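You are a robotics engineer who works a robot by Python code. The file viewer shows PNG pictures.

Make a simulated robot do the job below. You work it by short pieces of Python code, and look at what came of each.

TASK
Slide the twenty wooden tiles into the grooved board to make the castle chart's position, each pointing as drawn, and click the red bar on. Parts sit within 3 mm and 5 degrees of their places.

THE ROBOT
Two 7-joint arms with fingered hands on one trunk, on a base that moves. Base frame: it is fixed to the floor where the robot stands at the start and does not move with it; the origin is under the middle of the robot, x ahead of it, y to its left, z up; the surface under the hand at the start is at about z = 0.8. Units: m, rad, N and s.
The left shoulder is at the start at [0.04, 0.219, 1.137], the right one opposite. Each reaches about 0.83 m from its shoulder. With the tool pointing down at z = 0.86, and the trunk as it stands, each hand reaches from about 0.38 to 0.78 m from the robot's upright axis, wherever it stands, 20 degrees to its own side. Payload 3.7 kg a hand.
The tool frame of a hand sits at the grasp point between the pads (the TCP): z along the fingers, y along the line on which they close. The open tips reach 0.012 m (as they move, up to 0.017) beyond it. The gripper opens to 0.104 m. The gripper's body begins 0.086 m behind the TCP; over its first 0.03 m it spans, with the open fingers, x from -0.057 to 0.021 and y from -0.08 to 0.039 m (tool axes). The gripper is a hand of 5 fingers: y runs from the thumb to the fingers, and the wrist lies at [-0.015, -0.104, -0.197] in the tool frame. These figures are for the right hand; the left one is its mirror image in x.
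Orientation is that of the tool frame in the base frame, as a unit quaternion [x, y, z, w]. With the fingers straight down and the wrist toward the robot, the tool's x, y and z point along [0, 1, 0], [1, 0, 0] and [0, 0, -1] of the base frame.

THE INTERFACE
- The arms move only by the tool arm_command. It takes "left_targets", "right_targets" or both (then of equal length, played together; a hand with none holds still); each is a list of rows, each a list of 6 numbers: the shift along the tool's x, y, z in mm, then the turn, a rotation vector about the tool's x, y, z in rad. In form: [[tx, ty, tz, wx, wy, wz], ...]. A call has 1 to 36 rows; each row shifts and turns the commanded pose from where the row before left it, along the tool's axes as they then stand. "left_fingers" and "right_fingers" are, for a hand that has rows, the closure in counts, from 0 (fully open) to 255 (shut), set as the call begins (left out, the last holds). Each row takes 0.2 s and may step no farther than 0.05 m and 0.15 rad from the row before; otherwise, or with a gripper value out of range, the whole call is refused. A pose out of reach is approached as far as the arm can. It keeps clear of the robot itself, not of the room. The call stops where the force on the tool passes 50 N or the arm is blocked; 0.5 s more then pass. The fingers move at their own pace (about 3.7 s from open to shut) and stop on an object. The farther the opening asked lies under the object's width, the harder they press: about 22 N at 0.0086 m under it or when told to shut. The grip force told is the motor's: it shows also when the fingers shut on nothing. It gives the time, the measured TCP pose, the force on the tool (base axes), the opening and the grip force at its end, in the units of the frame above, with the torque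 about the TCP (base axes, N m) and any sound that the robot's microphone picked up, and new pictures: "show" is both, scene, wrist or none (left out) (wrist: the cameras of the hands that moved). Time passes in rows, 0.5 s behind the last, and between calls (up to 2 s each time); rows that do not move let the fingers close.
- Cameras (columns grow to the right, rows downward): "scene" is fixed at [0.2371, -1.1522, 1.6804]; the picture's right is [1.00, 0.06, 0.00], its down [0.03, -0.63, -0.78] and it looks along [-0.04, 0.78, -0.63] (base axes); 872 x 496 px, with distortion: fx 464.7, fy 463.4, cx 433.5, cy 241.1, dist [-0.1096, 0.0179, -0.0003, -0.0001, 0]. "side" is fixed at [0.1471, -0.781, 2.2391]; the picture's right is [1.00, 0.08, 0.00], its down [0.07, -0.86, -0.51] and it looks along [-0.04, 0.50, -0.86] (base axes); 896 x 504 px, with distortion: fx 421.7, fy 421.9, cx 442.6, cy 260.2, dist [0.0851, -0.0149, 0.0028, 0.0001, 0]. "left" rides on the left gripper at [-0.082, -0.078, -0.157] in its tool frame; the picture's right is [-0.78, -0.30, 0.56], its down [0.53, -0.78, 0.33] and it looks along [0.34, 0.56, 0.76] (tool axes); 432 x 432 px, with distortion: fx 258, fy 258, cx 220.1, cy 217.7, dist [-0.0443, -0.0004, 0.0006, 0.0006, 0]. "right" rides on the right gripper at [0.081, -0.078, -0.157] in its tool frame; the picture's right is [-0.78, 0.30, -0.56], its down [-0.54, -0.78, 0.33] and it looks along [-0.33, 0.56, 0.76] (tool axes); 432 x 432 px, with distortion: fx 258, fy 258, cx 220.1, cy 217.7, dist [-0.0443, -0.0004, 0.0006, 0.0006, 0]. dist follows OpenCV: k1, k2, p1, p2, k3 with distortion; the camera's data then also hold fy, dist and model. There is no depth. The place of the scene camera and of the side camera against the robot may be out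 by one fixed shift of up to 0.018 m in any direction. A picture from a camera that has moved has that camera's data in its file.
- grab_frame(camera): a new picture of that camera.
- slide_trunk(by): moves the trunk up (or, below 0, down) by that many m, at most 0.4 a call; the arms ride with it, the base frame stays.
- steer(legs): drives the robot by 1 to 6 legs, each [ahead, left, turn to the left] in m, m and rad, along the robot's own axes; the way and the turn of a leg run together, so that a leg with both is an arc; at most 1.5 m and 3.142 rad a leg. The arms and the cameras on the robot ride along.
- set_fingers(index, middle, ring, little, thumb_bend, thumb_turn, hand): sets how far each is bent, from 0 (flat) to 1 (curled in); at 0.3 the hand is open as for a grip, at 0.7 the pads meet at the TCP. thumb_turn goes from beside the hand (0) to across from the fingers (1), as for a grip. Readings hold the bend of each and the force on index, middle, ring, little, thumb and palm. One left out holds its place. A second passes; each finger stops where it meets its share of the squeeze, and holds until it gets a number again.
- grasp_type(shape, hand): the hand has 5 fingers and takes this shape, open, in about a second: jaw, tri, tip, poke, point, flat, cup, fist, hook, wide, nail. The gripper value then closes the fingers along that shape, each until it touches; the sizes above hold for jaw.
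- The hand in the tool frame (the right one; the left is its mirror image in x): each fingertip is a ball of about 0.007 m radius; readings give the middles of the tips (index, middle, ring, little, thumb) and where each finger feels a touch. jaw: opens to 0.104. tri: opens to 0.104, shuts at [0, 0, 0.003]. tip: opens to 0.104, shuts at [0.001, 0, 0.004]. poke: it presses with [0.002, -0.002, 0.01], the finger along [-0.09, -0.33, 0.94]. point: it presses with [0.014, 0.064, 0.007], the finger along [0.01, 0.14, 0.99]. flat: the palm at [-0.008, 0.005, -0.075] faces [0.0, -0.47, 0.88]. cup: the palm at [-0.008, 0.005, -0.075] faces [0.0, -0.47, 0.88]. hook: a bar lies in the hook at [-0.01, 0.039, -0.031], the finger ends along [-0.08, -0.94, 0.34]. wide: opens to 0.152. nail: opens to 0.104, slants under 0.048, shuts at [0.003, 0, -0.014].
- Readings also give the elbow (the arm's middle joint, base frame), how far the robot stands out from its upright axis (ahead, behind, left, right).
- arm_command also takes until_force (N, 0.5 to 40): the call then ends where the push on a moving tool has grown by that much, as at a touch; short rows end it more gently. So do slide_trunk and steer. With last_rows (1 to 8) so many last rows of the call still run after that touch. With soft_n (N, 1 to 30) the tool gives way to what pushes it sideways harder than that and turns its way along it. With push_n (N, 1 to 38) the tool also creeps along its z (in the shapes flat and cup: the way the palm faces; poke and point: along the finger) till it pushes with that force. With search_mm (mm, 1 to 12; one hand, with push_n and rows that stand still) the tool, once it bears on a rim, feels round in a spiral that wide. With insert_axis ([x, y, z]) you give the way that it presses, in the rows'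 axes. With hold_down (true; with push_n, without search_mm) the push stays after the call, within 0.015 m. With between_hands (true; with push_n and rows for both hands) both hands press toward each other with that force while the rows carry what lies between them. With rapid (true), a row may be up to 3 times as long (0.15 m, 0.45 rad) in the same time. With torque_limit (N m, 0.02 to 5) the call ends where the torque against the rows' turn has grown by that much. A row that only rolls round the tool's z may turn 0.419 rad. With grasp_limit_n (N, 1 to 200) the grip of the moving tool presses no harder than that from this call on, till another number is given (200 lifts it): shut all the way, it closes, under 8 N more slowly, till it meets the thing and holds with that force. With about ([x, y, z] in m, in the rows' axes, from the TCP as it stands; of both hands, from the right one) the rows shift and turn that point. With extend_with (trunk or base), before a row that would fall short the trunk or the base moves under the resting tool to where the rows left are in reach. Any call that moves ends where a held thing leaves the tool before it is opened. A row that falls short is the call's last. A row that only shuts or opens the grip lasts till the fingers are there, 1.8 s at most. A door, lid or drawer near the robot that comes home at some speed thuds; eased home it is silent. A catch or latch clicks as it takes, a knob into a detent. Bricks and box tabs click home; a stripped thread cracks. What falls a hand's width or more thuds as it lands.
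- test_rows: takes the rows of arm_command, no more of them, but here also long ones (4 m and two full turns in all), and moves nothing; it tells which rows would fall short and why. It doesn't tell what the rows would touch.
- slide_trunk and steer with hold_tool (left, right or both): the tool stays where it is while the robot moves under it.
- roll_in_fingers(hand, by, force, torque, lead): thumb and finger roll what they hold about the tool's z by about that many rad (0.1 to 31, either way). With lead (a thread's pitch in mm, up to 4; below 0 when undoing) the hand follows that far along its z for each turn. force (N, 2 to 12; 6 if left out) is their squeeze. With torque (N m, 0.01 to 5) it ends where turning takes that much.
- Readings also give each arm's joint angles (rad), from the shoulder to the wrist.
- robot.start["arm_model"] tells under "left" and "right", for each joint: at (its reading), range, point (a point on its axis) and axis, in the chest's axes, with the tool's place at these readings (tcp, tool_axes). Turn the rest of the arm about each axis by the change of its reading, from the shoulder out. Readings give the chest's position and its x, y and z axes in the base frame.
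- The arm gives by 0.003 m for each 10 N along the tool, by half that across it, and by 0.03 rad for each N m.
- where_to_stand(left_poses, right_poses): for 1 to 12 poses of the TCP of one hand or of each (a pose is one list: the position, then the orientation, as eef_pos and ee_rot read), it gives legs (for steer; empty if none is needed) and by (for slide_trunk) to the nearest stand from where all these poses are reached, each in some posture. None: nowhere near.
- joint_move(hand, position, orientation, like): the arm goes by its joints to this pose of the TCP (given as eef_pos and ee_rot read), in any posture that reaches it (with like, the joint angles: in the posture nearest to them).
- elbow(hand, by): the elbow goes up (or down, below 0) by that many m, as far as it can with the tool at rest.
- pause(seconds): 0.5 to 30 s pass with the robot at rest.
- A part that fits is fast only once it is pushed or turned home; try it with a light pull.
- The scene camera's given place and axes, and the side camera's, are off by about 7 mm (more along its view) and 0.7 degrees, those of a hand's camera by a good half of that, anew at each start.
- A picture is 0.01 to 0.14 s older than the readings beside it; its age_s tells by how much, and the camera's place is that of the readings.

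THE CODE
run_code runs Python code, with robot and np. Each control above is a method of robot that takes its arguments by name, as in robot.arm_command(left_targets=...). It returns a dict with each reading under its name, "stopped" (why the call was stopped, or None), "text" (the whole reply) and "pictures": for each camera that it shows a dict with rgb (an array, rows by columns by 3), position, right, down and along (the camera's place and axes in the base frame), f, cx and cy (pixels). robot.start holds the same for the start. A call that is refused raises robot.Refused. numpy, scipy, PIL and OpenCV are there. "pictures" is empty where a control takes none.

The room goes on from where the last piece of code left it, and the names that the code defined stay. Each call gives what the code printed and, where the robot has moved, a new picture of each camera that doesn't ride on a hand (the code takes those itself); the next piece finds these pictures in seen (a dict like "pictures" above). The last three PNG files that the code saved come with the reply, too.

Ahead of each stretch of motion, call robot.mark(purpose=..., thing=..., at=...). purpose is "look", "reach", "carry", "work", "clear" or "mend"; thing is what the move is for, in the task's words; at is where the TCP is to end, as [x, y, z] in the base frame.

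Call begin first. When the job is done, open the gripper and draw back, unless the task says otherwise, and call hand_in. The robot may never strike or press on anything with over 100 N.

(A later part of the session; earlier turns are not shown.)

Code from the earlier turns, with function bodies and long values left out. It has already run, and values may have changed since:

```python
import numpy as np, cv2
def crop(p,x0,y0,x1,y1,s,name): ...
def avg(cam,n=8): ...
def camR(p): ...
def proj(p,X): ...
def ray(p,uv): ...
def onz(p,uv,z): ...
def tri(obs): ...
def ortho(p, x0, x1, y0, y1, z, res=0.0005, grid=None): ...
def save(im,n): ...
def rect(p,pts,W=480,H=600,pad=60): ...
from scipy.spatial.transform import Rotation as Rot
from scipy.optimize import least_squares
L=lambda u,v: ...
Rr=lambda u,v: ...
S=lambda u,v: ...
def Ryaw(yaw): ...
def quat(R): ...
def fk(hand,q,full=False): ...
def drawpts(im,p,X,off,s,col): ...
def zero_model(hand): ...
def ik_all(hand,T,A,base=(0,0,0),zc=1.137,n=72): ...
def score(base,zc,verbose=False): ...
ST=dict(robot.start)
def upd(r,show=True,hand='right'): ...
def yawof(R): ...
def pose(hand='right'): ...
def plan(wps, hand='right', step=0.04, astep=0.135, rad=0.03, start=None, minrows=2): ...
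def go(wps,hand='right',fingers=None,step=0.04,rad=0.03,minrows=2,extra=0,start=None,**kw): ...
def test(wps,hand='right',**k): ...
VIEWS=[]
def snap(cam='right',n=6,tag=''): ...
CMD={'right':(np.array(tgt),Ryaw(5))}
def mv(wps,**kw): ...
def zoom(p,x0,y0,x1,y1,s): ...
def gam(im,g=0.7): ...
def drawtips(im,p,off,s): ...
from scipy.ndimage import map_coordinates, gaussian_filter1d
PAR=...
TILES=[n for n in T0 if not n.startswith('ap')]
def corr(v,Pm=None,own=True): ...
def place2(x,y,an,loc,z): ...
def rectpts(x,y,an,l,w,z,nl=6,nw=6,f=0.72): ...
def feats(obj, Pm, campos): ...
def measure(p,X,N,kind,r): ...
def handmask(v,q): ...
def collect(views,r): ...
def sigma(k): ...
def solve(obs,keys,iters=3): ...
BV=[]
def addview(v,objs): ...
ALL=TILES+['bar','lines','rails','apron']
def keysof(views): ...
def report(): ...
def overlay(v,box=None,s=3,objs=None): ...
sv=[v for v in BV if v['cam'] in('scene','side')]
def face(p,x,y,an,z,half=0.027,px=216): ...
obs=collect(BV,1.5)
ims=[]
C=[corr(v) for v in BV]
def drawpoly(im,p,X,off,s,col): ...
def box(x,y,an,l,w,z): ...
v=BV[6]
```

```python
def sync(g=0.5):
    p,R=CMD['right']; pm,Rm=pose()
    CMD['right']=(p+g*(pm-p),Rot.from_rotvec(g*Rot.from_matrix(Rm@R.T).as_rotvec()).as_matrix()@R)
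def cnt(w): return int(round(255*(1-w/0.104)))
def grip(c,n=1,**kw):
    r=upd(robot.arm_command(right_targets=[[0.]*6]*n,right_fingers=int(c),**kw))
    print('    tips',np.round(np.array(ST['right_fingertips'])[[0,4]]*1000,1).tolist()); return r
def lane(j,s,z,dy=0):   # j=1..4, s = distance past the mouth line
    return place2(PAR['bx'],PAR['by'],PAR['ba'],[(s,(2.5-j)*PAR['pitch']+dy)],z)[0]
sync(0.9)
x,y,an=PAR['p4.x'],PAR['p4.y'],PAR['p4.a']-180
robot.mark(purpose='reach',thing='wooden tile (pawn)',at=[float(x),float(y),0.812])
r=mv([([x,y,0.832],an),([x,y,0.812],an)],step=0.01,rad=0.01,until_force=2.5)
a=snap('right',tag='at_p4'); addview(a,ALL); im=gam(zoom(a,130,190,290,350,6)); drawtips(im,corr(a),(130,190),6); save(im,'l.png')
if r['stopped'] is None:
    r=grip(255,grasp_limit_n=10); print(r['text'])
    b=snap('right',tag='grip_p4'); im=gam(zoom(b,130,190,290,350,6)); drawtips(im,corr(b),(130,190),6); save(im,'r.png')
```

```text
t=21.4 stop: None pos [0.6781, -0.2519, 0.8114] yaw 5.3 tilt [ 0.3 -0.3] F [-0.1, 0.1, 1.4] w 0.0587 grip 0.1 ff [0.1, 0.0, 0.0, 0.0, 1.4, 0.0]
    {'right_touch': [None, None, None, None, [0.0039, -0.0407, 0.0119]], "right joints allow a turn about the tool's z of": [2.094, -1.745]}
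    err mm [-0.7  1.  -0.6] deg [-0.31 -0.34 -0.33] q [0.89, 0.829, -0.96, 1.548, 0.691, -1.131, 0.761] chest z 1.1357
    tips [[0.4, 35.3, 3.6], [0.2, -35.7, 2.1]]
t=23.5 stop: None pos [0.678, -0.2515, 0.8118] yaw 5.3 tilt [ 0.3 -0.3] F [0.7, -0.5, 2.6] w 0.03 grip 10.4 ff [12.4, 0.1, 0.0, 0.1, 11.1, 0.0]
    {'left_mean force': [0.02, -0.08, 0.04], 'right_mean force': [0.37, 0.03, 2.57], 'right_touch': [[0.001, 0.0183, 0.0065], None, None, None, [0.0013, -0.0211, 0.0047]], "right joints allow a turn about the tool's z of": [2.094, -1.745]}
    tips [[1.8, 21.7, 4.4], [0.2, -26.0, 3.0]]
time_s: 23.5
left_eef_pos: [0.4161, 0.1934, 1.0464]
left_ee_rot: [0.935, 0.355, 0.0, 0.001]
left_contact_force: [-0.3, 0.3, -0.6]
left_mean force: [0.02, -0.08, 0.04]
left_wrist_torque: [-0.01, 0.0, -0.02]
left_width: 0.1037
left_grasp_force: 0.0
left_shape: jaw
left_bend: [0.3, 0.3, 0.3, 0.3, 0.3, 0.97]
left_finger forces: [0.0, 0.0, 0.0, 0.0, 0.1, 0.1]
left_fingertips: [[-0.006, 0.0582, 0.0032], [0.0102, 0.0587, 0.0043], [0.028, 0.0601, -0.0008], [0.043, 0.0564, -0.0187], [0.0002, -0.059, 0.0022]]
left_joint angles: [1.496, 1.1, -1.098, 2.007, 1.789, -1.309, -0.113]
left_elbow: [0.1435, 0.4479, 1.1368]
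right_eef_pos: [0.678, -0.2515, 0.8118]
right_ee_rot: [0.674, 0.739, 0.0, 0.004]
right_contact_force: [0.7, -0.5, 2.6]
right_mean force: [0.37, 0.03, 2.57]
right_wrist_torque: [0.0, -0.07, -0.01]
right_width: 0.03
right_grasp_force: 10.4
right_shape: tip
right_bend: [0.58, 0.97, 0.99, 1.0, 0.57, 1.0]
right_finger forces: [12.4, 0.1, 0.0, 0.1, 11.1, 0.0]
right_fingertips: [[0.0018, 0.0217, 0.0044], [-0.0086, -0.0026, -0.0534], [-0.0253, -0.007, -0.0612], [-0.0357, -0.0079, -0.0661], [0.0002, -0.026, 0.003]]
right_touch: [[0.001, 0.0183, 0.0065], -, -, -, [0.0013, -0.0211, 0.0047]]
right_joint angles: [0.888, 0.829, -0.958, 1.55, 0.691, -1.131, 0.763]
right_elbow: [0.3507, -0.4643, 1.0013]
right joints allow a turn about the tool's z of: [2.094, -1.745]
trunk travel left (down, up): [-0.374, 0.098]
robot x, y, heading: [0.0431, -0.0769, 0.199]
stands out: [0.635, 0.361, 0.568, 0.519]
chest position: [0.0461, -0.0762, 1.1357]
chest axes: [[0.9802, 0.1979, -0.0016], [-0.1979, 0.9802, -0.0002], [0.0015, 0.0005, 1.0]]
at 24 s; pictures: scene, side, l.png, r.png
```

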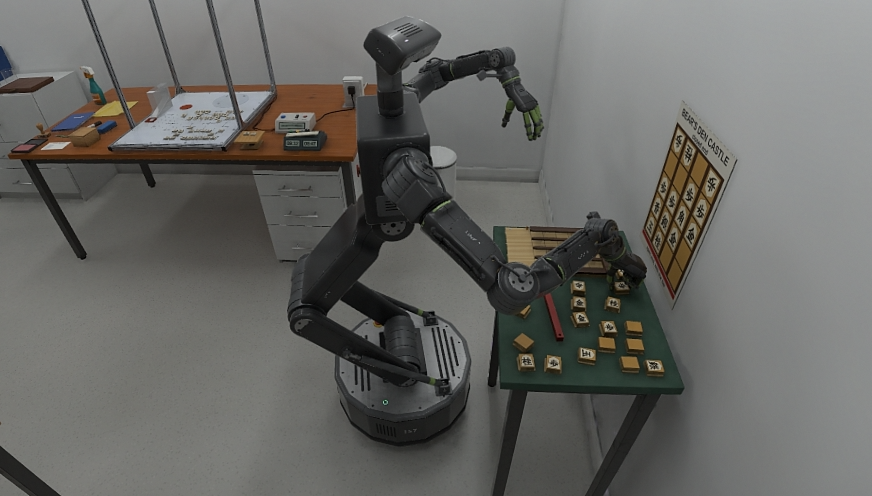

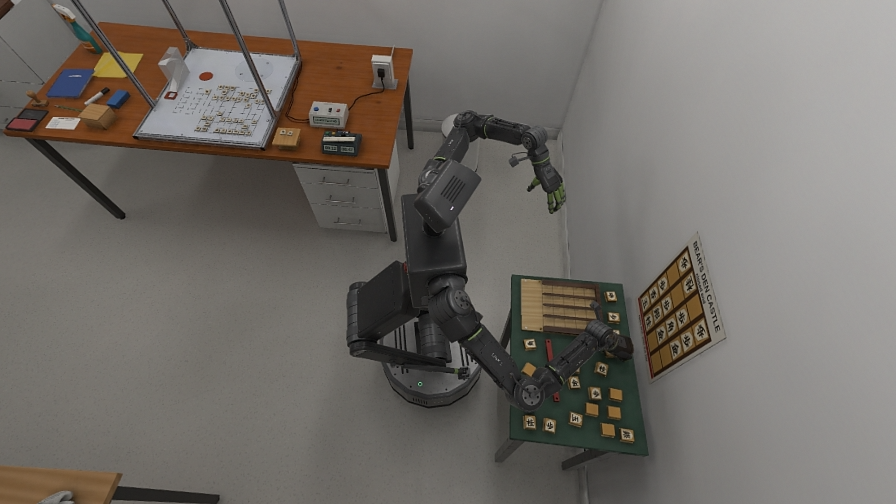

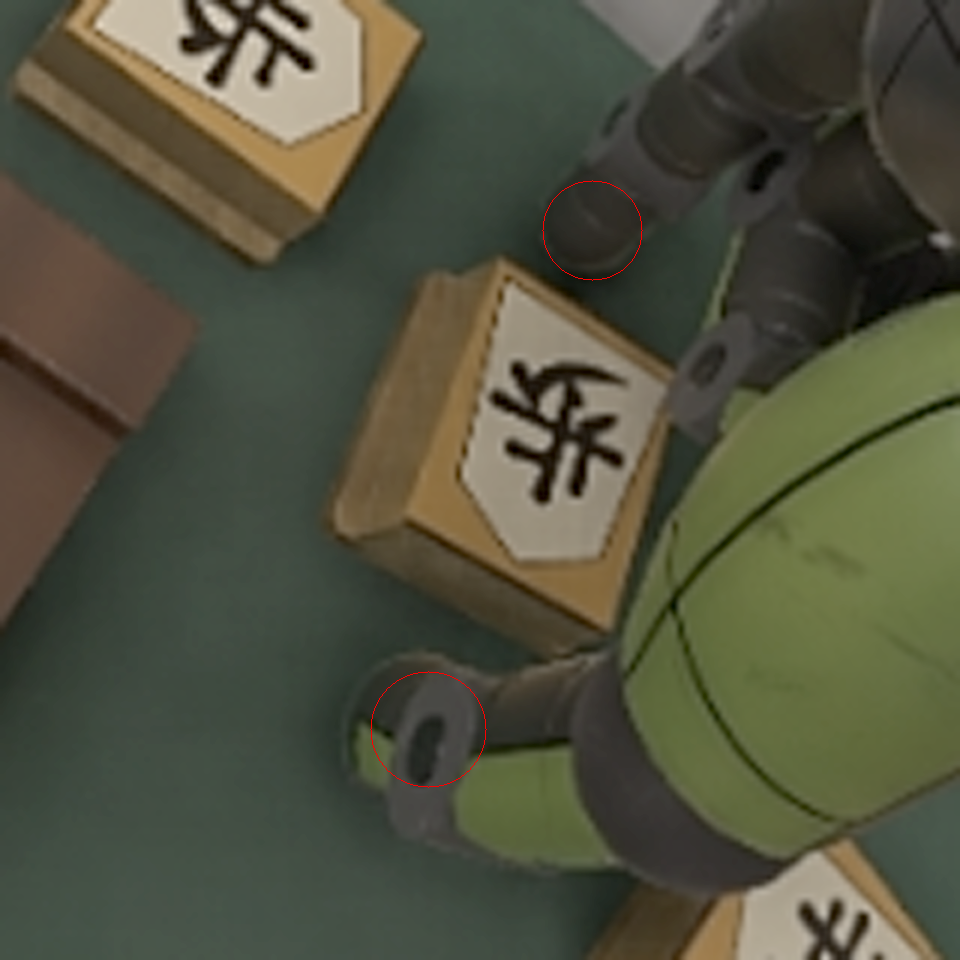

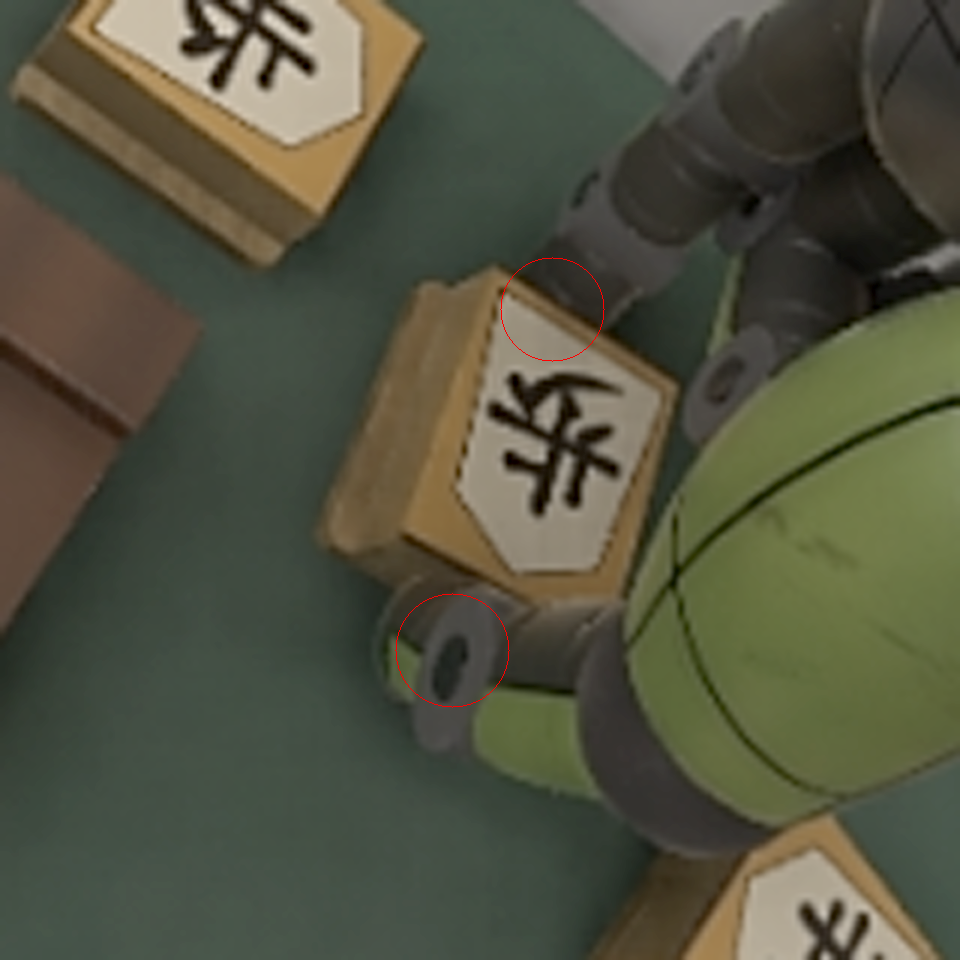

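```python
sync(0.75)
LEFT=[n for n in TILES if n!='p4']
BOARD=['lines','rails','apron']
p=CMD['right'][0]; e=lane(1,-0.026,0.829); ba=PAR['ba']
wps=[([p[0],p[1],0.868],an),([e[0],e[1],0.868],ba),(e,ba)]
test(wps,start=CMD['right'])
robot.mark(purpose='carry',thing='wooden tile (pawn)',at=[float(t) for t in lane(1,-0.026,0.822)])
mv(wps)
a=snap('right',tag='h_l1_p4'); addview(a,LEFT+BOARD+['bar'])
for r in (3,2,1.5): print(solve(collect(BV,r),keysof(BV),1))
report()
save(overlay(a,None,3),'r.png')
```

```text
13 rows: every row is in reach
right fingertips at the last pose, as now bent (base frame): [[0.455, -0.036, 0.825], [0.43, -0.046, 0.882], [0.426, -0.062, 0.89], [0.425, -0.073, 0.895], [0.407, -0.036, 0.826]]
t=26.6 stop: None pos [0.4325, -0.0364, 0.8285] yaw -1.1 tilt [-0.1 -0.1] F [0.3, -0.3, -0.1] w 0.0295 grip 9.6 ff [10.0, 0.0, 0.0, 0.1, 10.2, 0.0]
    {'right_touch': [[0.0005, 0.0169, 0.0041], None, None, None, [0.0014, -0.0212, 0.0036]], "right joints allow a turn about the tool's z of": [1.047, -4.712]}
    err mm [-0.7 -0.8 -0.5] deg [-0.08  0.08  0.01] q [0.948, 0.375, -1.379, 2.15, 0.375, -1.951, 1.649] chest z 1.1349
    tips [[1.8, 21.7, 4.4], [1.0, -25.6, 3.3]]
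(4370, np.float64(0.10250061825729496), np.float64(0.017391304347826087))
(4368, np.float64(0.1009011517882626), np.float64(0.007554945054945055))
(4381, np.float64(0.10089518821354201), np.float64(0.005249942935402876))
{'l': ((35.79), (0.07)), 'w': ((30.99), (0.07)), 'zt': ((814.25), (1.77)), 'bx': ((457.92), (0.99)), 'by': ((-100.63), (0.91)), 'ba': ((-1.14), (0.08)), 'zf': ((809.9), (1.77)), 'zr': ((817.4), (1.78)), 'tr': ((4.22), (0.4)), 'pitch': ((43.05), (0.06)), 'rw': ((5.06), (0.09)), 'cell': ((38.25), (0.06)), 'apron': ((75.16), (0.2)), 'bw': ((101.99), (0.16)), 'rx': ((477.68), (1.1)), 'ry': ((-332.48), (0.99)), 'ra': ((4.48), (0.13)), 'rl': ((204.07), (0.46)), 'rwid': ((16.0), (0.14)), 'rz': ((814.0), (1.81))}
left [ 1.6702 -0.4317 -2.4989 -8.3235  3.9015 -5.5067] [1.2593 1.1611 1.4913 1.5416 1.594  1.5759]
right [-1.6468  0.5272 -1.7283 -2.2194  4.3844 -0.9179] [1.2532 1.1098 1.4628 1.2075 1.016  1.2597]
at 27 s; pictures: scene, side, r.png
```

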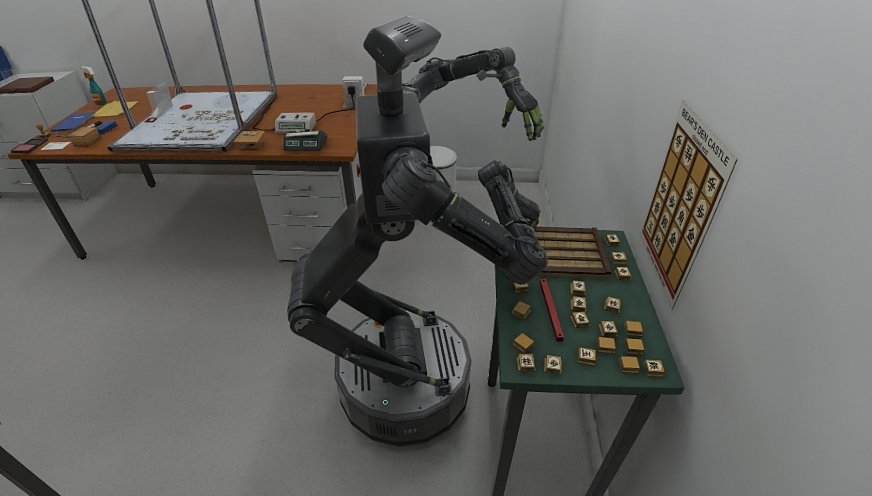

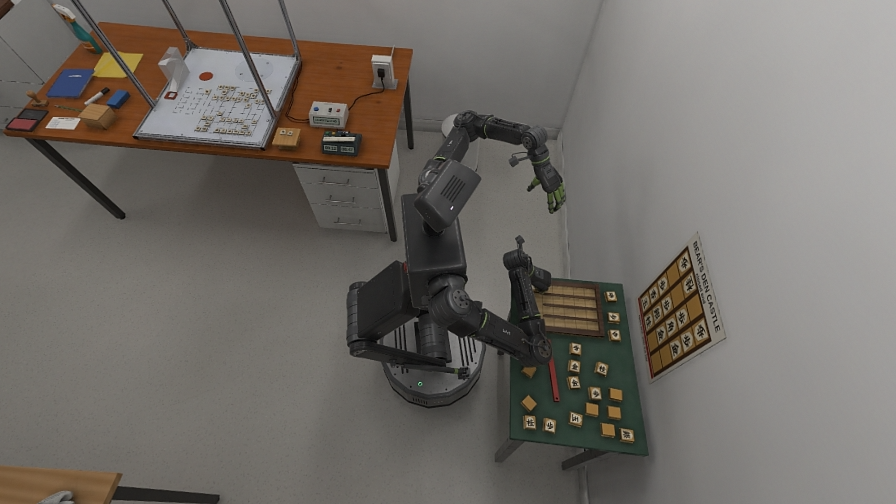

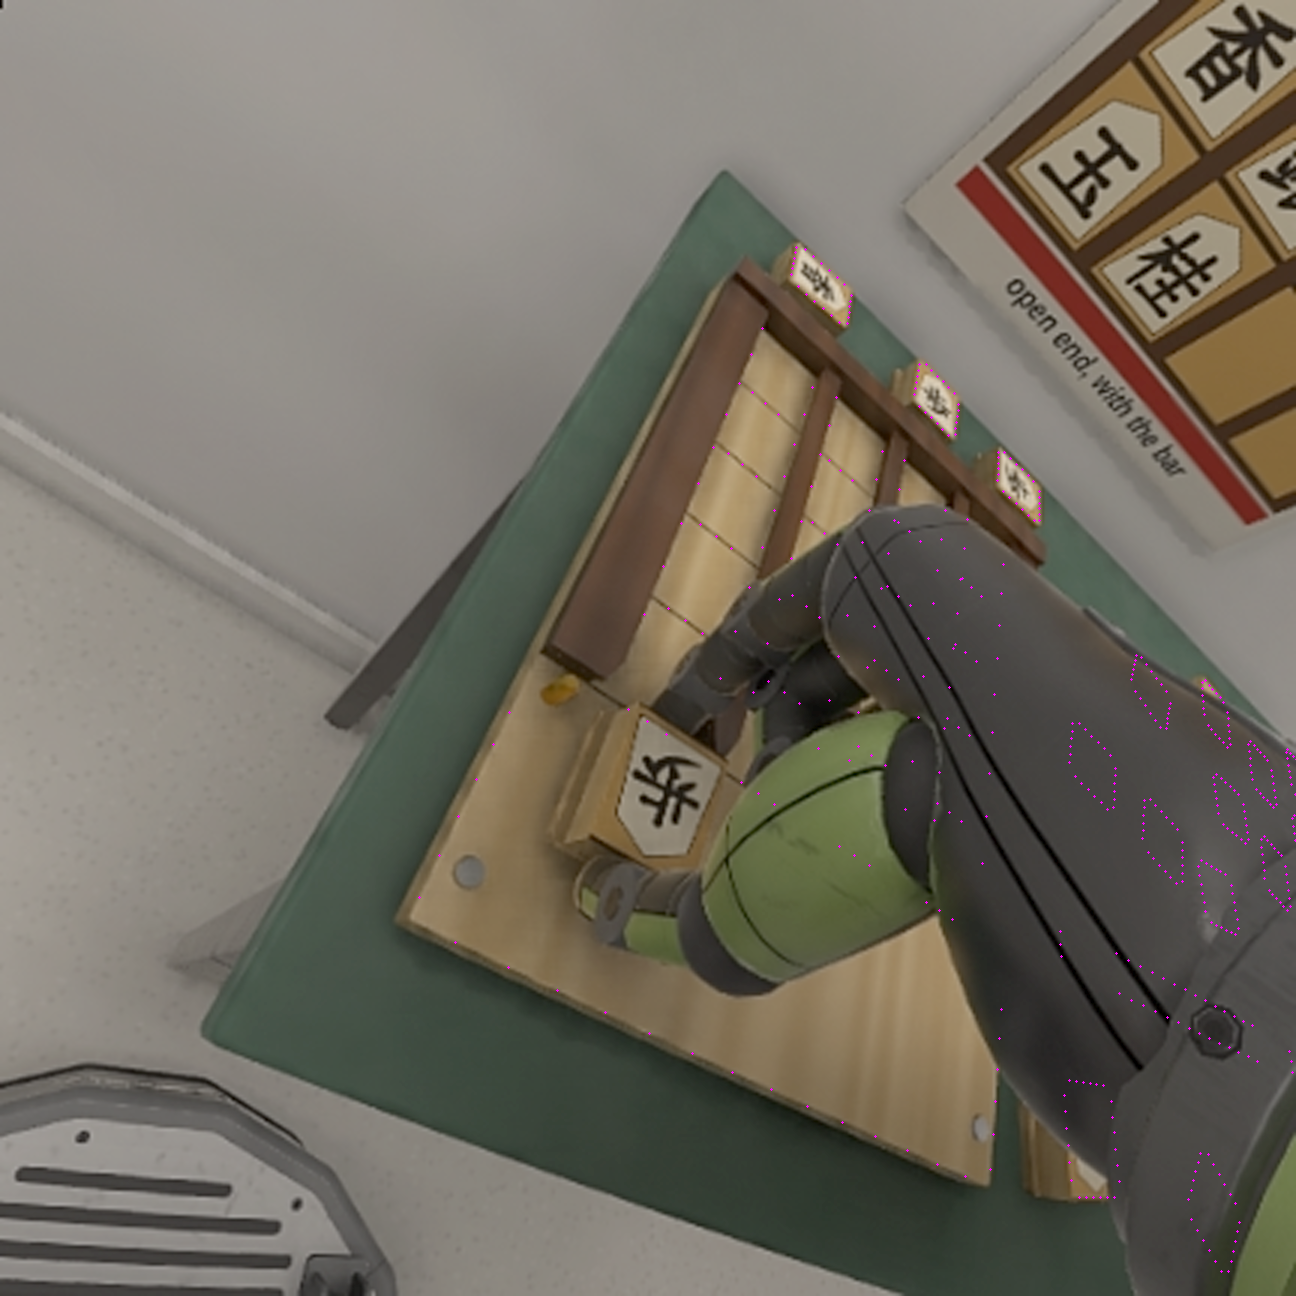

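```python
def tile_pose_pts(x6,nl=10):
    X,N=rectpts(0,0,0,PAR['l'],PAR['w'],0,nl,nl,0.88)
    R=Rot.from_euler('ZYX',[x6[5],x6[4],x6[3]],degrees=True).as_matrix()
    return X@R.T+x6[:3],N@R.T,R
def notgreen(p,q):
    im=p['rgb'].astype(int); g=((im[...,1]>im[...,0]+3)&(im[...,1]>im[...,2]*1.35)).astype(np.uint8)
    g=cv2.dilate(cv2.erode(g,np.ones((3,3),np.uint8)),np.ones((7,7),np.uint8))
    q=np.clip(np.round(q).astype(int),0,431); return g[q[:,1],q[:,0]]==0
def fit_tile(v,x6,sig=(0.004,0.004,0.001,6,6,6),radii=(5,4,2.5,1.5,1.2),name=None):
    p=corr(v); x0=np.array(x6,float); x=x0.copy(); sig=np.array(sig)
    for r in radii:
        X,N,_=tile_pose_pts(x); q,n,ok=measure(p,X,N,'e',r); ok&=notgreen(p,q)
        f=lambda z: np.r_[((proj(p,tile_pose_pts(x0+z*sig)[0][ok])-q[ok])*n[ok]).sum(1),z*0.3]
        s=least_squares(f,(x-x0)/sig,loss='soft_l1' if r>2 else 'cauchy',f_scale=0.4); x=x0+s.x*sig
    if name:
        c=proj(p,x[:3]).astype(int); bx=(max(c[0]-60,0),max(c[1]-60,0),c[0]+50,c[1]+60); im=gam(zoom(v,*bx,6),0.65); R=tile_pose_pts(x)[2]
        drawpts(im,p,tile_pose_pts(x)[0][ok],bx[:2],6,(0,0,255))
        drawpoly(im,p,box(0,0,0,0.038,0.038,-0.014)@R.T+x[:3],bx[:2],6,(255,0,255)); IM[name]=im
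    return x,ok.reshape(4,-1).sum(1),np.median(np.abs(s.fun[:-6]))
IM={}
def inlane(j,X):
    d=np.array(X[:3])-lane(j,0,PAR['zf']); c,s=np.cos(np.radians(PAR['ba'])),np.sin(np.radians(PAR['ba']))
    return np.array([c*d[0]+s*d[1],-s*d[0]+c*d[1],d[2]])
def hs(names,out='r.png'):
    H=max(IM[n].shape[0] for n in names); save(np.hstack([np.pad(IM[n],((0,H-IM[n].shape[0]),(0,0),(0,0))) for n in names]),out)
for v,nm in[(b,'a'),(a,'b')]:
    x6,cn,md=fit_tile(v,np.r_[v['tcp']+[-0.002,0,0.003],0,0,yawof(v['R'])],name=nm)
    print(x6,cn,md,'in tool',v['R'].T@(x6[:3]-v['tcp'])*1000,'lane',inlane(1,x6)*1000)
hs('ab')
```

```text
[ 0.6776 -0.2521  0.8151  0.3943 -0.5429  6.5286] [10  8 10  8] 0.08419039453194038 in tool [-0.6284 -0.4332 -3.2538] lane [ 222.6519 -211.7125    5.1599]
[ 0.4315 -0.0387  0.8309 13.6963 -0.5022  6.5466] [8 6 7 2] 0.08625199032016279 in tool [-2.3663 -0.9818 -2.4283] lane [-27.6622  -3.2286  21.0379]
at 27 s; pictures: r.png
```

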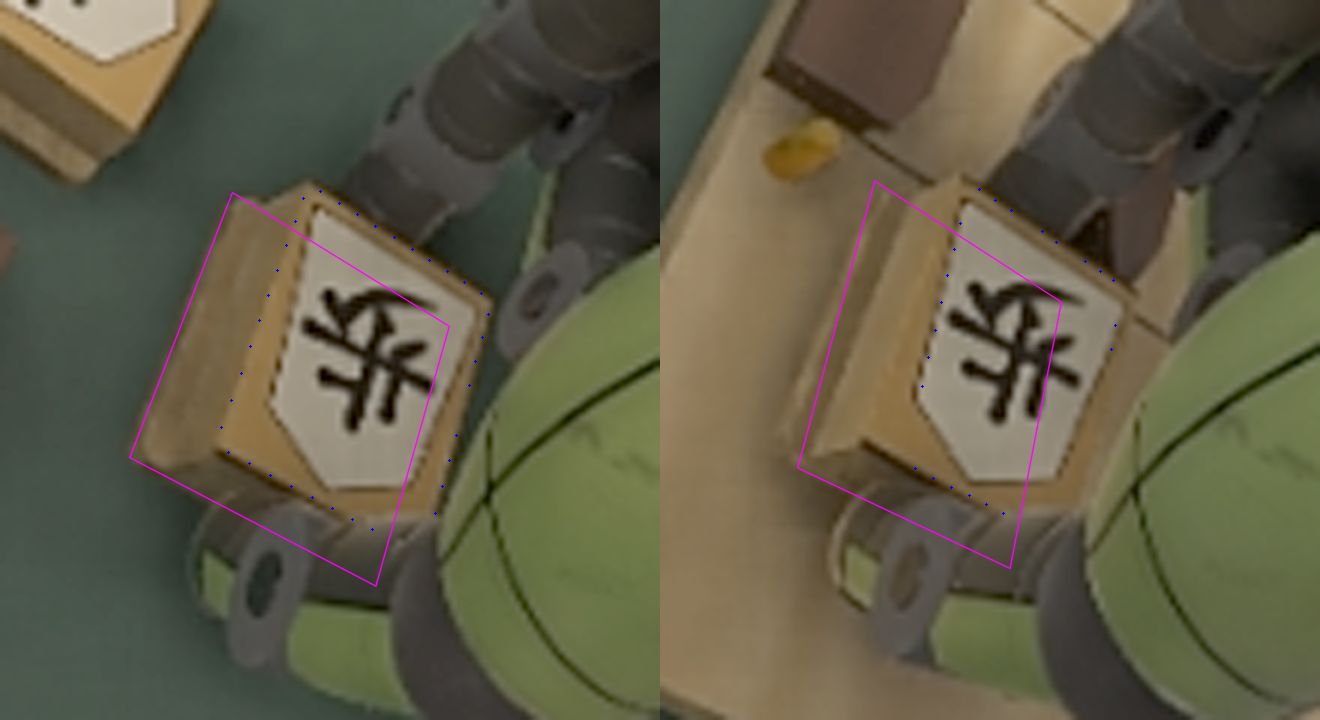

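```python
def x6R(x): return Rot.from_euler('ZYX',[x[5],x[4],x[3]],degrees=True).as_matrix()
def carry_pose(v0,x6,v1):
    p0,p1=corr(v0),corr(v1); M=camR(p1).T@camR(p0)
    e=Rot.from_matrix(M@x6R(x6)).as_euler('ZYX',degrees=True)
    return np.r_[p1['position']+M@(x6[:3]-p0['position']),e[2],e[1],e[0]]
def track(v0,x6,v1,name=None,blank=False):
    p0,p1=corr(v0),corr(v1); x0=carry_pose(v0,x6,v1); sig=np.array([0.002,0.002,0.0007,4,2,4])
    m=0.002 if blank else -0.0008
    A,B=np.meshgrid(np.linspace(-1,1,46)*(PAR['l']/2+m),np.linspace(-1,1,40)*(PAR['w']/2+m)); G=np.c_[A.ravel(),B.ravel(),0*A.ravel()]
    u0=proj(p0,G@x6R(x6).T+x6[:3]); ok=notgreen(p0,u0); G=G[ok]; u0=u0[ok]; z=np.zeros(6)
    def ch(v):
        im=v['rgb'].astype(np.float32)
        return np.clip((im[...,0]-im[...,2])/(im[...,0]+30),0.25,1)*400 if blank else im[...,2]
    for bl in (2,1,0.6):
        I0=cv2.GaussianBlur(ch(v0),(0,0),bl); I1=cv2.GaussianBlur(ch(v1),(0,0),bl); t=map_coordinates(I0,u0[:,::-1].T,order=1); Am=np.c_[t,t*0+1]; Pi=np.linalg.pinv(Am)
        def f(z):
            x=x0+z*sig; s=map_coordinates(I1.astype(float),proj(p1,G@x6R(x).T+x[:3])[:,::-1].T,order=1); s=s/s.std()*t.std()
            return np.r_[(s-Am@(Pi@s))/15,z]
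        s=least_squares(f,z,diff_step=None,loss='soft_l1'); z=s.x
    x=x0+z*sig
    if name:
        c=proj(p1,x[:3]).astype(int); bx=(max(c[0]-60,0),max(c[1]-70,0),c[0]+50,c[1]+50); im=gam(zoom(v1,*bx,6),0.65); R=x6R(x)
        drawpts(im,p1,tile_pose_pts(x)[0],bx[:2],6,(0,0,255))
        drawpoly(im,p1,box(0,0,0,0.038,0.038,-0.014)@R.T+x[:3],bx[:2],6,(255,0,255)); IM[name]=im
    print('   slip since grip mm/deg',np.round((x-x0)*[1e3,1e3,1e3,1,1,1],1),'rms %.1f'%(15*np.sqrt(np.mean(s.fun[:-6]**2))))
    return x,x0
xg=fit_tile(b,np.r_[b['tcp'][:2],PAR['zt'],0,0,yawof(b['R'])],sig=(0.004,0.004,0.0003,0.5,0.5,6),name='a')[0]
for bl in (True,False):
    xh,_=track(b,xg,a,'b',bl); print(xh,inlane(1,xh)*1000)
hs('ab')
print([PAR['v%d.%d'%(a['id'],k)]*1000 for k in range(6)])
```

```text
slip since grip mm/deg [-0.3  0.6  0.7 -0.9  0.2 -0.8] rms 8.5
[ 0.4315 -0.0368  0.831  -0.622  -0.2029 -0.5481] [-27.6939  -1.2785  21.1096]
   slip since grip mm/deg [-0.1  0.3  0.   0.3 -0.1 -0.8] rms 3.4
[ 0.4317 -0.0371  0.8304  0.5464 -0.433  -0.5283] [-27.488   -1.5934  20.4565]
[np.float64(0.024792289119740206), np.float64(-0.033362510650038354), np.float64(0.04803610435678334), np.float64(1.0102694757502497), np.float64(-0.19414465465619912), np.float64(-1.15217219716283)]
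at 27 s; pictures: r.png
```

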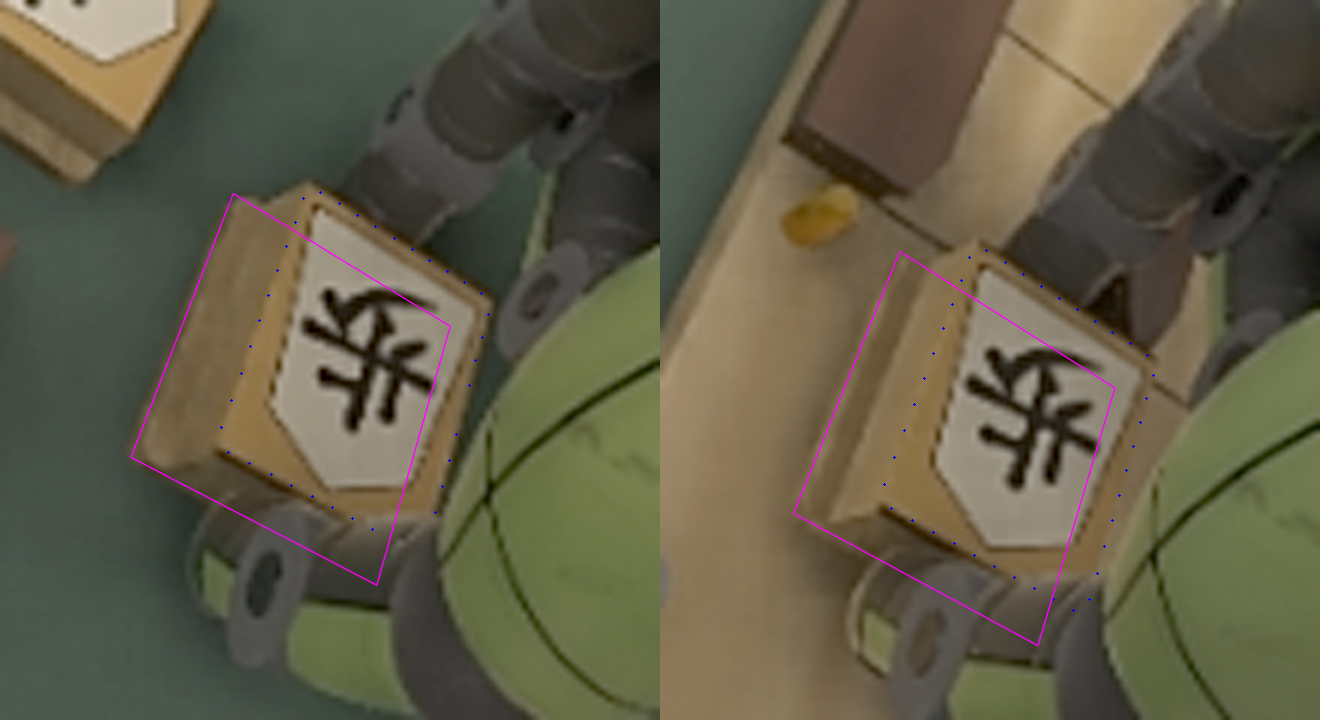

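```python
def lvec(d): return place2(0,0,PAR['ba'],[d[:2]],d[2])[0]
il=inlane(1,xh); p,R=CMD['right']; yw=yawof(R)+PAR['ba']-xh[5]
e1=p+lvec([-0.024-il[0],-il[1],0.014-il[2]-0.0002]); e2=e1+lvec([0.062,0,0])
r=mv([(e1,yw)],step=0.006,until_force=3)
if r['stopped'] is None or ST['right_contact_force'][2]<6:
    robot.mark(purpose='work',thing='wooden tile (pawn)',at=[float(t) for t in e2])
    e2[2]=CMD['right'][0][2]
    r=mv([(e2,yw)],step=0.01,until_force=6)
c=snap('right',tag='in_l1_p4'); xi,_=track(b,xg,c,'a'); print(xi,inlane(1,xi)*1000)
d=snap('left'); IM['b']=gam(zoom(d,270,100,380,200,7)); hs('ab')
```

```text
t=28.0 stop: stopped in row 4 (right hand): the force on the tool changed by as much as was asked; the commanded pose now lies on the row's line, as far along as the tool got pos [0.4352, -0.0343, 0.8243] yaw -1.5 tilt [0. 0.] F [0.3, 0.4, 0.7] w 0.0293 grip 10.1 ff [10.6, 0.0, 0.0, 0.0, 10.2, 0.0]
    {'right_touch': [[0.0003, 0.0178, 0.0048], None, None, None, [0.001, -0.0223, 0.0033]], "right joints allow a turn about the tool's z of": [1.047, -4.712], 'stopped in row 4 (right hand)': "the force on the tool changed by as much as was asked; the commanded pose now lies on the row's line, as far along as the tool got"}
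    tips [[1.0, 21.3, 4.2], [1.0, -25.6, 3.3]]
t=31.1 stop: None pos [0.499, -0.0365, 0.8252] yaw -1.5 tilt [-0.1 -0.1] F [-0.1, 0.8, -0.1] w 0.0293 grip 9.9 ff [10.1, 0.1, 0.1, 0.0, 10.2, 0.1]
    {'right_touch': [[0.0009, 0.0161, 0.0038], None, None, None, [0.0007, -0.0207, 0.0031]], "right joints allow a turn about the tool's z of": [1.396, -4.363]}
    err mm [ 0.3 -1.2  0.9] deg [-0.08  0.08  0.29] q [0.984, 0.407, -1.311, 1.965, 0.412, -1.784, 1.522] chest z 1.1349
    tips [[1.0, 21.3, 4.2], [1.0, -25.6, 3.3]]
   slip since grip mm/deg [-0.2  0.2 -0.4 -0.  -0.6 -1. ] rms 3.5
[ 0.4986 -0.0387  0.8253  0.1867 -0.9195 -1.195 ] [39.4378 -1.841  15.4488]
at 31 s; pictures: scene, side, r.png
```

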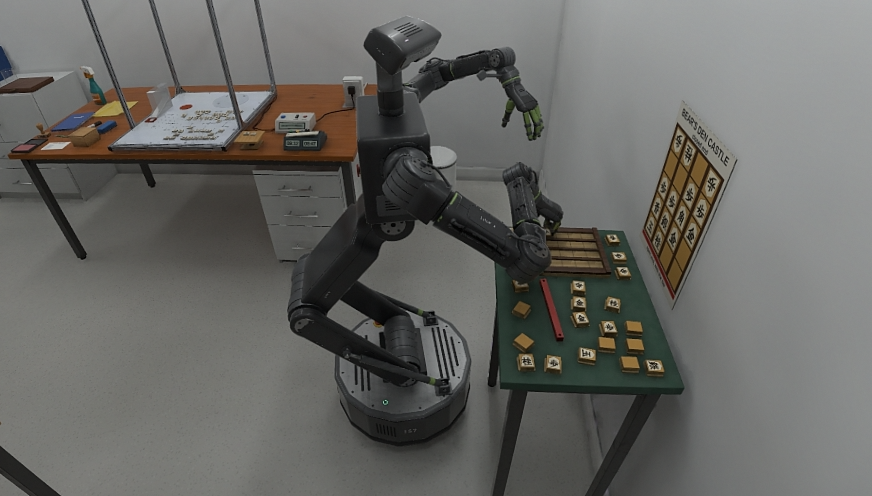

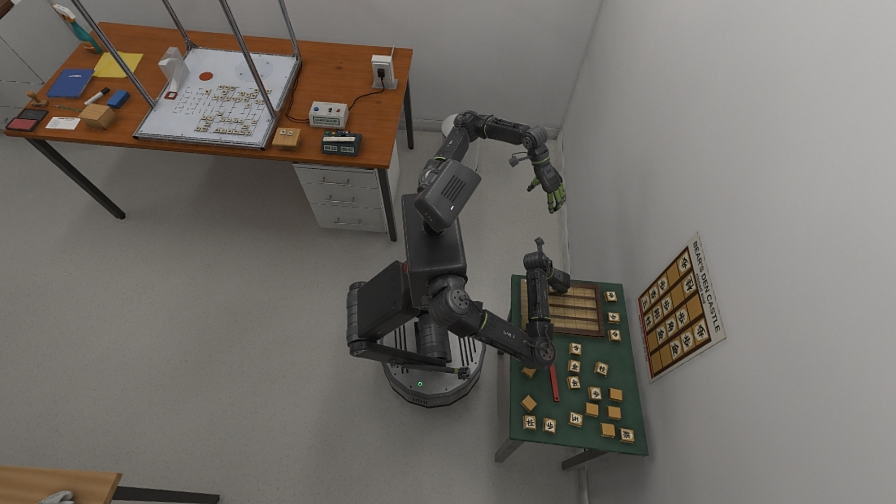

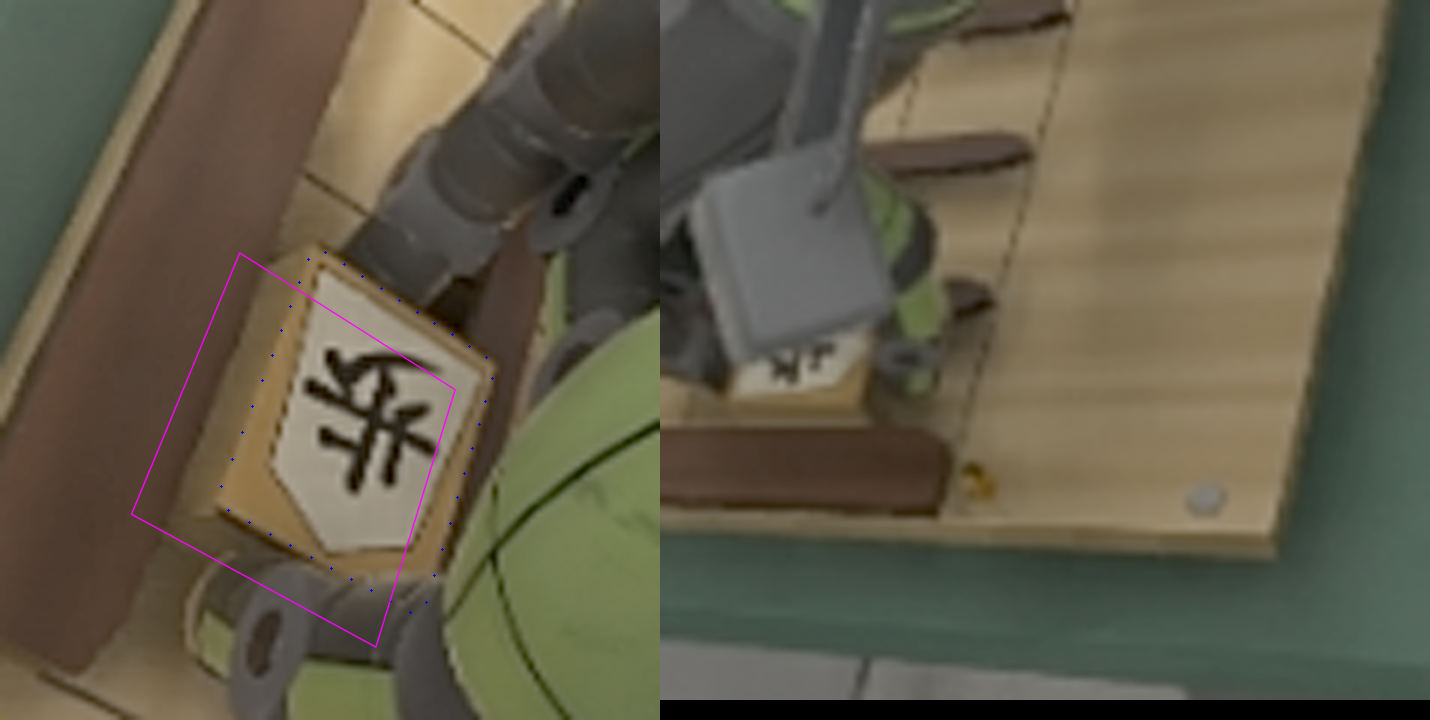

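```python
def plan(wps,hand='right',step=0.04,astep=0.135,rad=0.03,start=None,minrows=2):
    p0,R0=start if start is not None else pose(hand)
    y0=yawof(R0)
    if y0<-125: y0+=360
    K=step/np.degrees(astep)
    V=[np.r_[p0,y0*K]]+[np.r_[p,y*K] for p,y in wps]
    V=[V[0]]+[V[i] for i in range(1,len(V)) if np.linalg.norm(V[i]-V[i-1])>1e-6]
    if len(V)==1: V=V+[V[0]+1e-7]
    pts=[V[0]]
    for i in range(1,len(V)-1):
        a,b,c=V[i-1],V[i],V[i+1]; la=np.linalg.norm(b-a); lc=np.linalg.norm(c-b)
        s=b+(a-b)/la*min(rad,la/2); e=b+(c-b)/lc*min(rad,lc/2)
        for t in np.linspace(0,1,12): pts.append((1-t)**2*s+2*t*(1-t)*b+t*t*e)
    pts.append(V[-1]); pts=np.array(pts); d=np.diff(pts,axis=0)
    s=np.r_[0,np.cumsum(np.maximum(np.linalg.norm(d[:,:3],axis=1),np.abs(d[:,3]))+1e-12)]
    ein,eout=([0.2,0.4,0.7,1],[0.08,0.2,0.35,0.55,0.8,1]) if step>0.02 else ([0.5,1],[0.4,0.75,1])
    n=minrows
    while True:
        w=np.array([min(ein[min(k,len(ein)-1)],eout[min(n-1-k,len(eout)-1)]) for k in range(n)])
        if s[-1]/w.sum()<=step: break
        n+=1
    ss=np.cumsum(w)/w.sum()*s[-1]
    Wp=np.array([np.interp(ss,s,pts[:,j]) for j in range(4)]).T
    rows=[]; p,R=p0,R0
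    for v in Wp:
        Rn=Ryaw(v[3]/K)
        rows.append([float(x) for x in np.r_[R.T@(v[:3]-p)*1000,Rot.from_matrix(R.T@Rn).as_rotvec()]]); p,R=v[:3],Rn
    return rows
def upd(r,show=True,hand='right'):
    for k,v in r.items():
        if k!='pictures': ST[k]=v
    R=Rot.from_quat(ST[hand+'_ee_rot']).as_matrix()
    print('t=%.1f'%ST['time_s'],'stop:',r.get('stopped'),'pos',ST[hand+'_eef_pos'],'yaw %.1f'%yawof(R),'F',ST[hand+'_contact_force'],'w',ST[hand+'_width'],'ff',ST[hand+'_finger forces'])
    extra={k:v for k,v in r.items() if k not in robot.start and not k.startswith(('stopped','left_')) and 'joints allow' not in k}
    if extra: print('   ',extra)
    return r
def mark(p,t,at): robot.mark(purpose=p,thing=t,at=[round(float(x),4) for x in at])
KIND=lambda n:'wooden tile (%s)'%({'p':'pawn','n':'knight','g':'gold','b':'blank'}[n[0]] if n[1].isdigit() else n)
ZP=0.8138; ZT=0.866
def reach(n,yaw,w=0.046,z=ZP,off=(0,0),dry=False,via=[]):
    e=place2(PAR[n+'.x'],PAR[n+'.y'],PAR[n+'.a'],[off],z)[0]; p,R=CMD['right']; y0=yawof(R); y0+=360*(y0<-125)
    wps=[([p[0],p[1],ZT],y0)]+via+[([e[0],e[1],ZT],yaw),(e,yaw)]
    t=robot.test_rows(right_targets=plan(wps,start=CMD['right'],rad=0.05))['text']
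    if dry or not t.startswith('every row'): print(t); return None
    mark('reach',KIND(n),[e[0],e[1],ZP]); r=mv(wps,fingers=cnt(w),rad=0.05)
    if r['stopped'] is None and np.linalg.norm(ST['right_contact_force'])<1.5: sync(0.25)
    return r
def release(n,w=0.044):
    mark('clear',KIND(n),CMD['right'][0]); return grip(cnt(w))
HOLD={}
def pinch(n):
    grip(255,grasp_limit_n=10); v=snap('right',tag='grip_'+n)
    if n in LEFT: LEFT.remove(n)
    addview(v,LEFT+['bar'])
    for r in (2.5,1.5):
        o=collect([v],r)
        if o: solve(o,['v%d.%d'%(v['id'],k) for k in range(6)],1)
    x,cn,md=fit_tile(v,[PAR[n+'.x'],PAR[n+'.y'],PAR['zt'],0,0,PAR[n+'.a']],sig=(0.003,0.003,0.0003,0.5,0.5,5),radii=(3,2,1.5,1.2),name='a')
    print('   gripped',n,x,cn,round(md,2),'in tool',np.round(v['R'].T@(x[:3]-v['tcp'])*1000,1),'rel yaw %.1f'%(x[5]-yawof(v['R'])))
    HOLD.update(n=n,v=v,x=x)
release('p4')
r=reach('b3',PAR['b3.a'],0.05)
if r and r['stopped'] is None and abs(ST['right_contact_force'][2])<2:
    pinch('b3'); d=snap('left'); IM['b']=gam(zoom(d,210,60,390,190,5)); hs('ab')
```

```text
t=33.1 stop: None pos [0.4992, -0.0372, 0.8249] yaw -1.5 F [-0.4, -0.2, -0.2] w 0.0433 ff [0.0, 0.1, 0.0, 0.0, 0.1, 0.0]
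    {'right_mean force': [0.11, 0.1, -0.3]}
    tips [[0.0, 29.9, 3.5], [0.1, -29.7, 3.1]]
t=37.5 stop: None pos [0.6753, -0.3943, 0.8137] yaw -6.9 F [-0.8, -0.1, -0.6] w 0.0484 ff [0.0, 0.1, 0.0, 0.0, 0.1, 0.0]
    err mm [ 2.   0.1 -0.1] deg [0.17 0.15 0.1 ] q [0.918, 1.11, -1.058, 1.503, 0.846, -0.979, 0.813] chest z 1.1347
    tips [[0.0, 31.4, 3.9], [-0.4, -33.3, 2.9]]
t=39.0 stop: None pos [0.6753, -0.3941, 0.8136] yaw -6.9 F [0.1, 0.2, 0.0] w 0.0329 ff [9.7, 0.0, 0.0, 0.0, 9.8, 0.0]
    {'right_mean force': [0.18, -0.12, 0.14], 'right_touch': [[-0.0005, 0.0182, 0.0038], None, None, None, [0.0, -0.0201, 0.0041]]}
    tips [[0.0, 20.9, 4.4], [-0.3, -26.4, 3.3]]
   gripped b3 [ 0.6752 -0.3948  0.8143 -0.0924 -0.0844 -6.257 ] [10  7  7  9] 0.09 in tool [-0.7  0.  -0.7] rel yaw 0.6
at 39 s; pictures: scene, side, r.png
```

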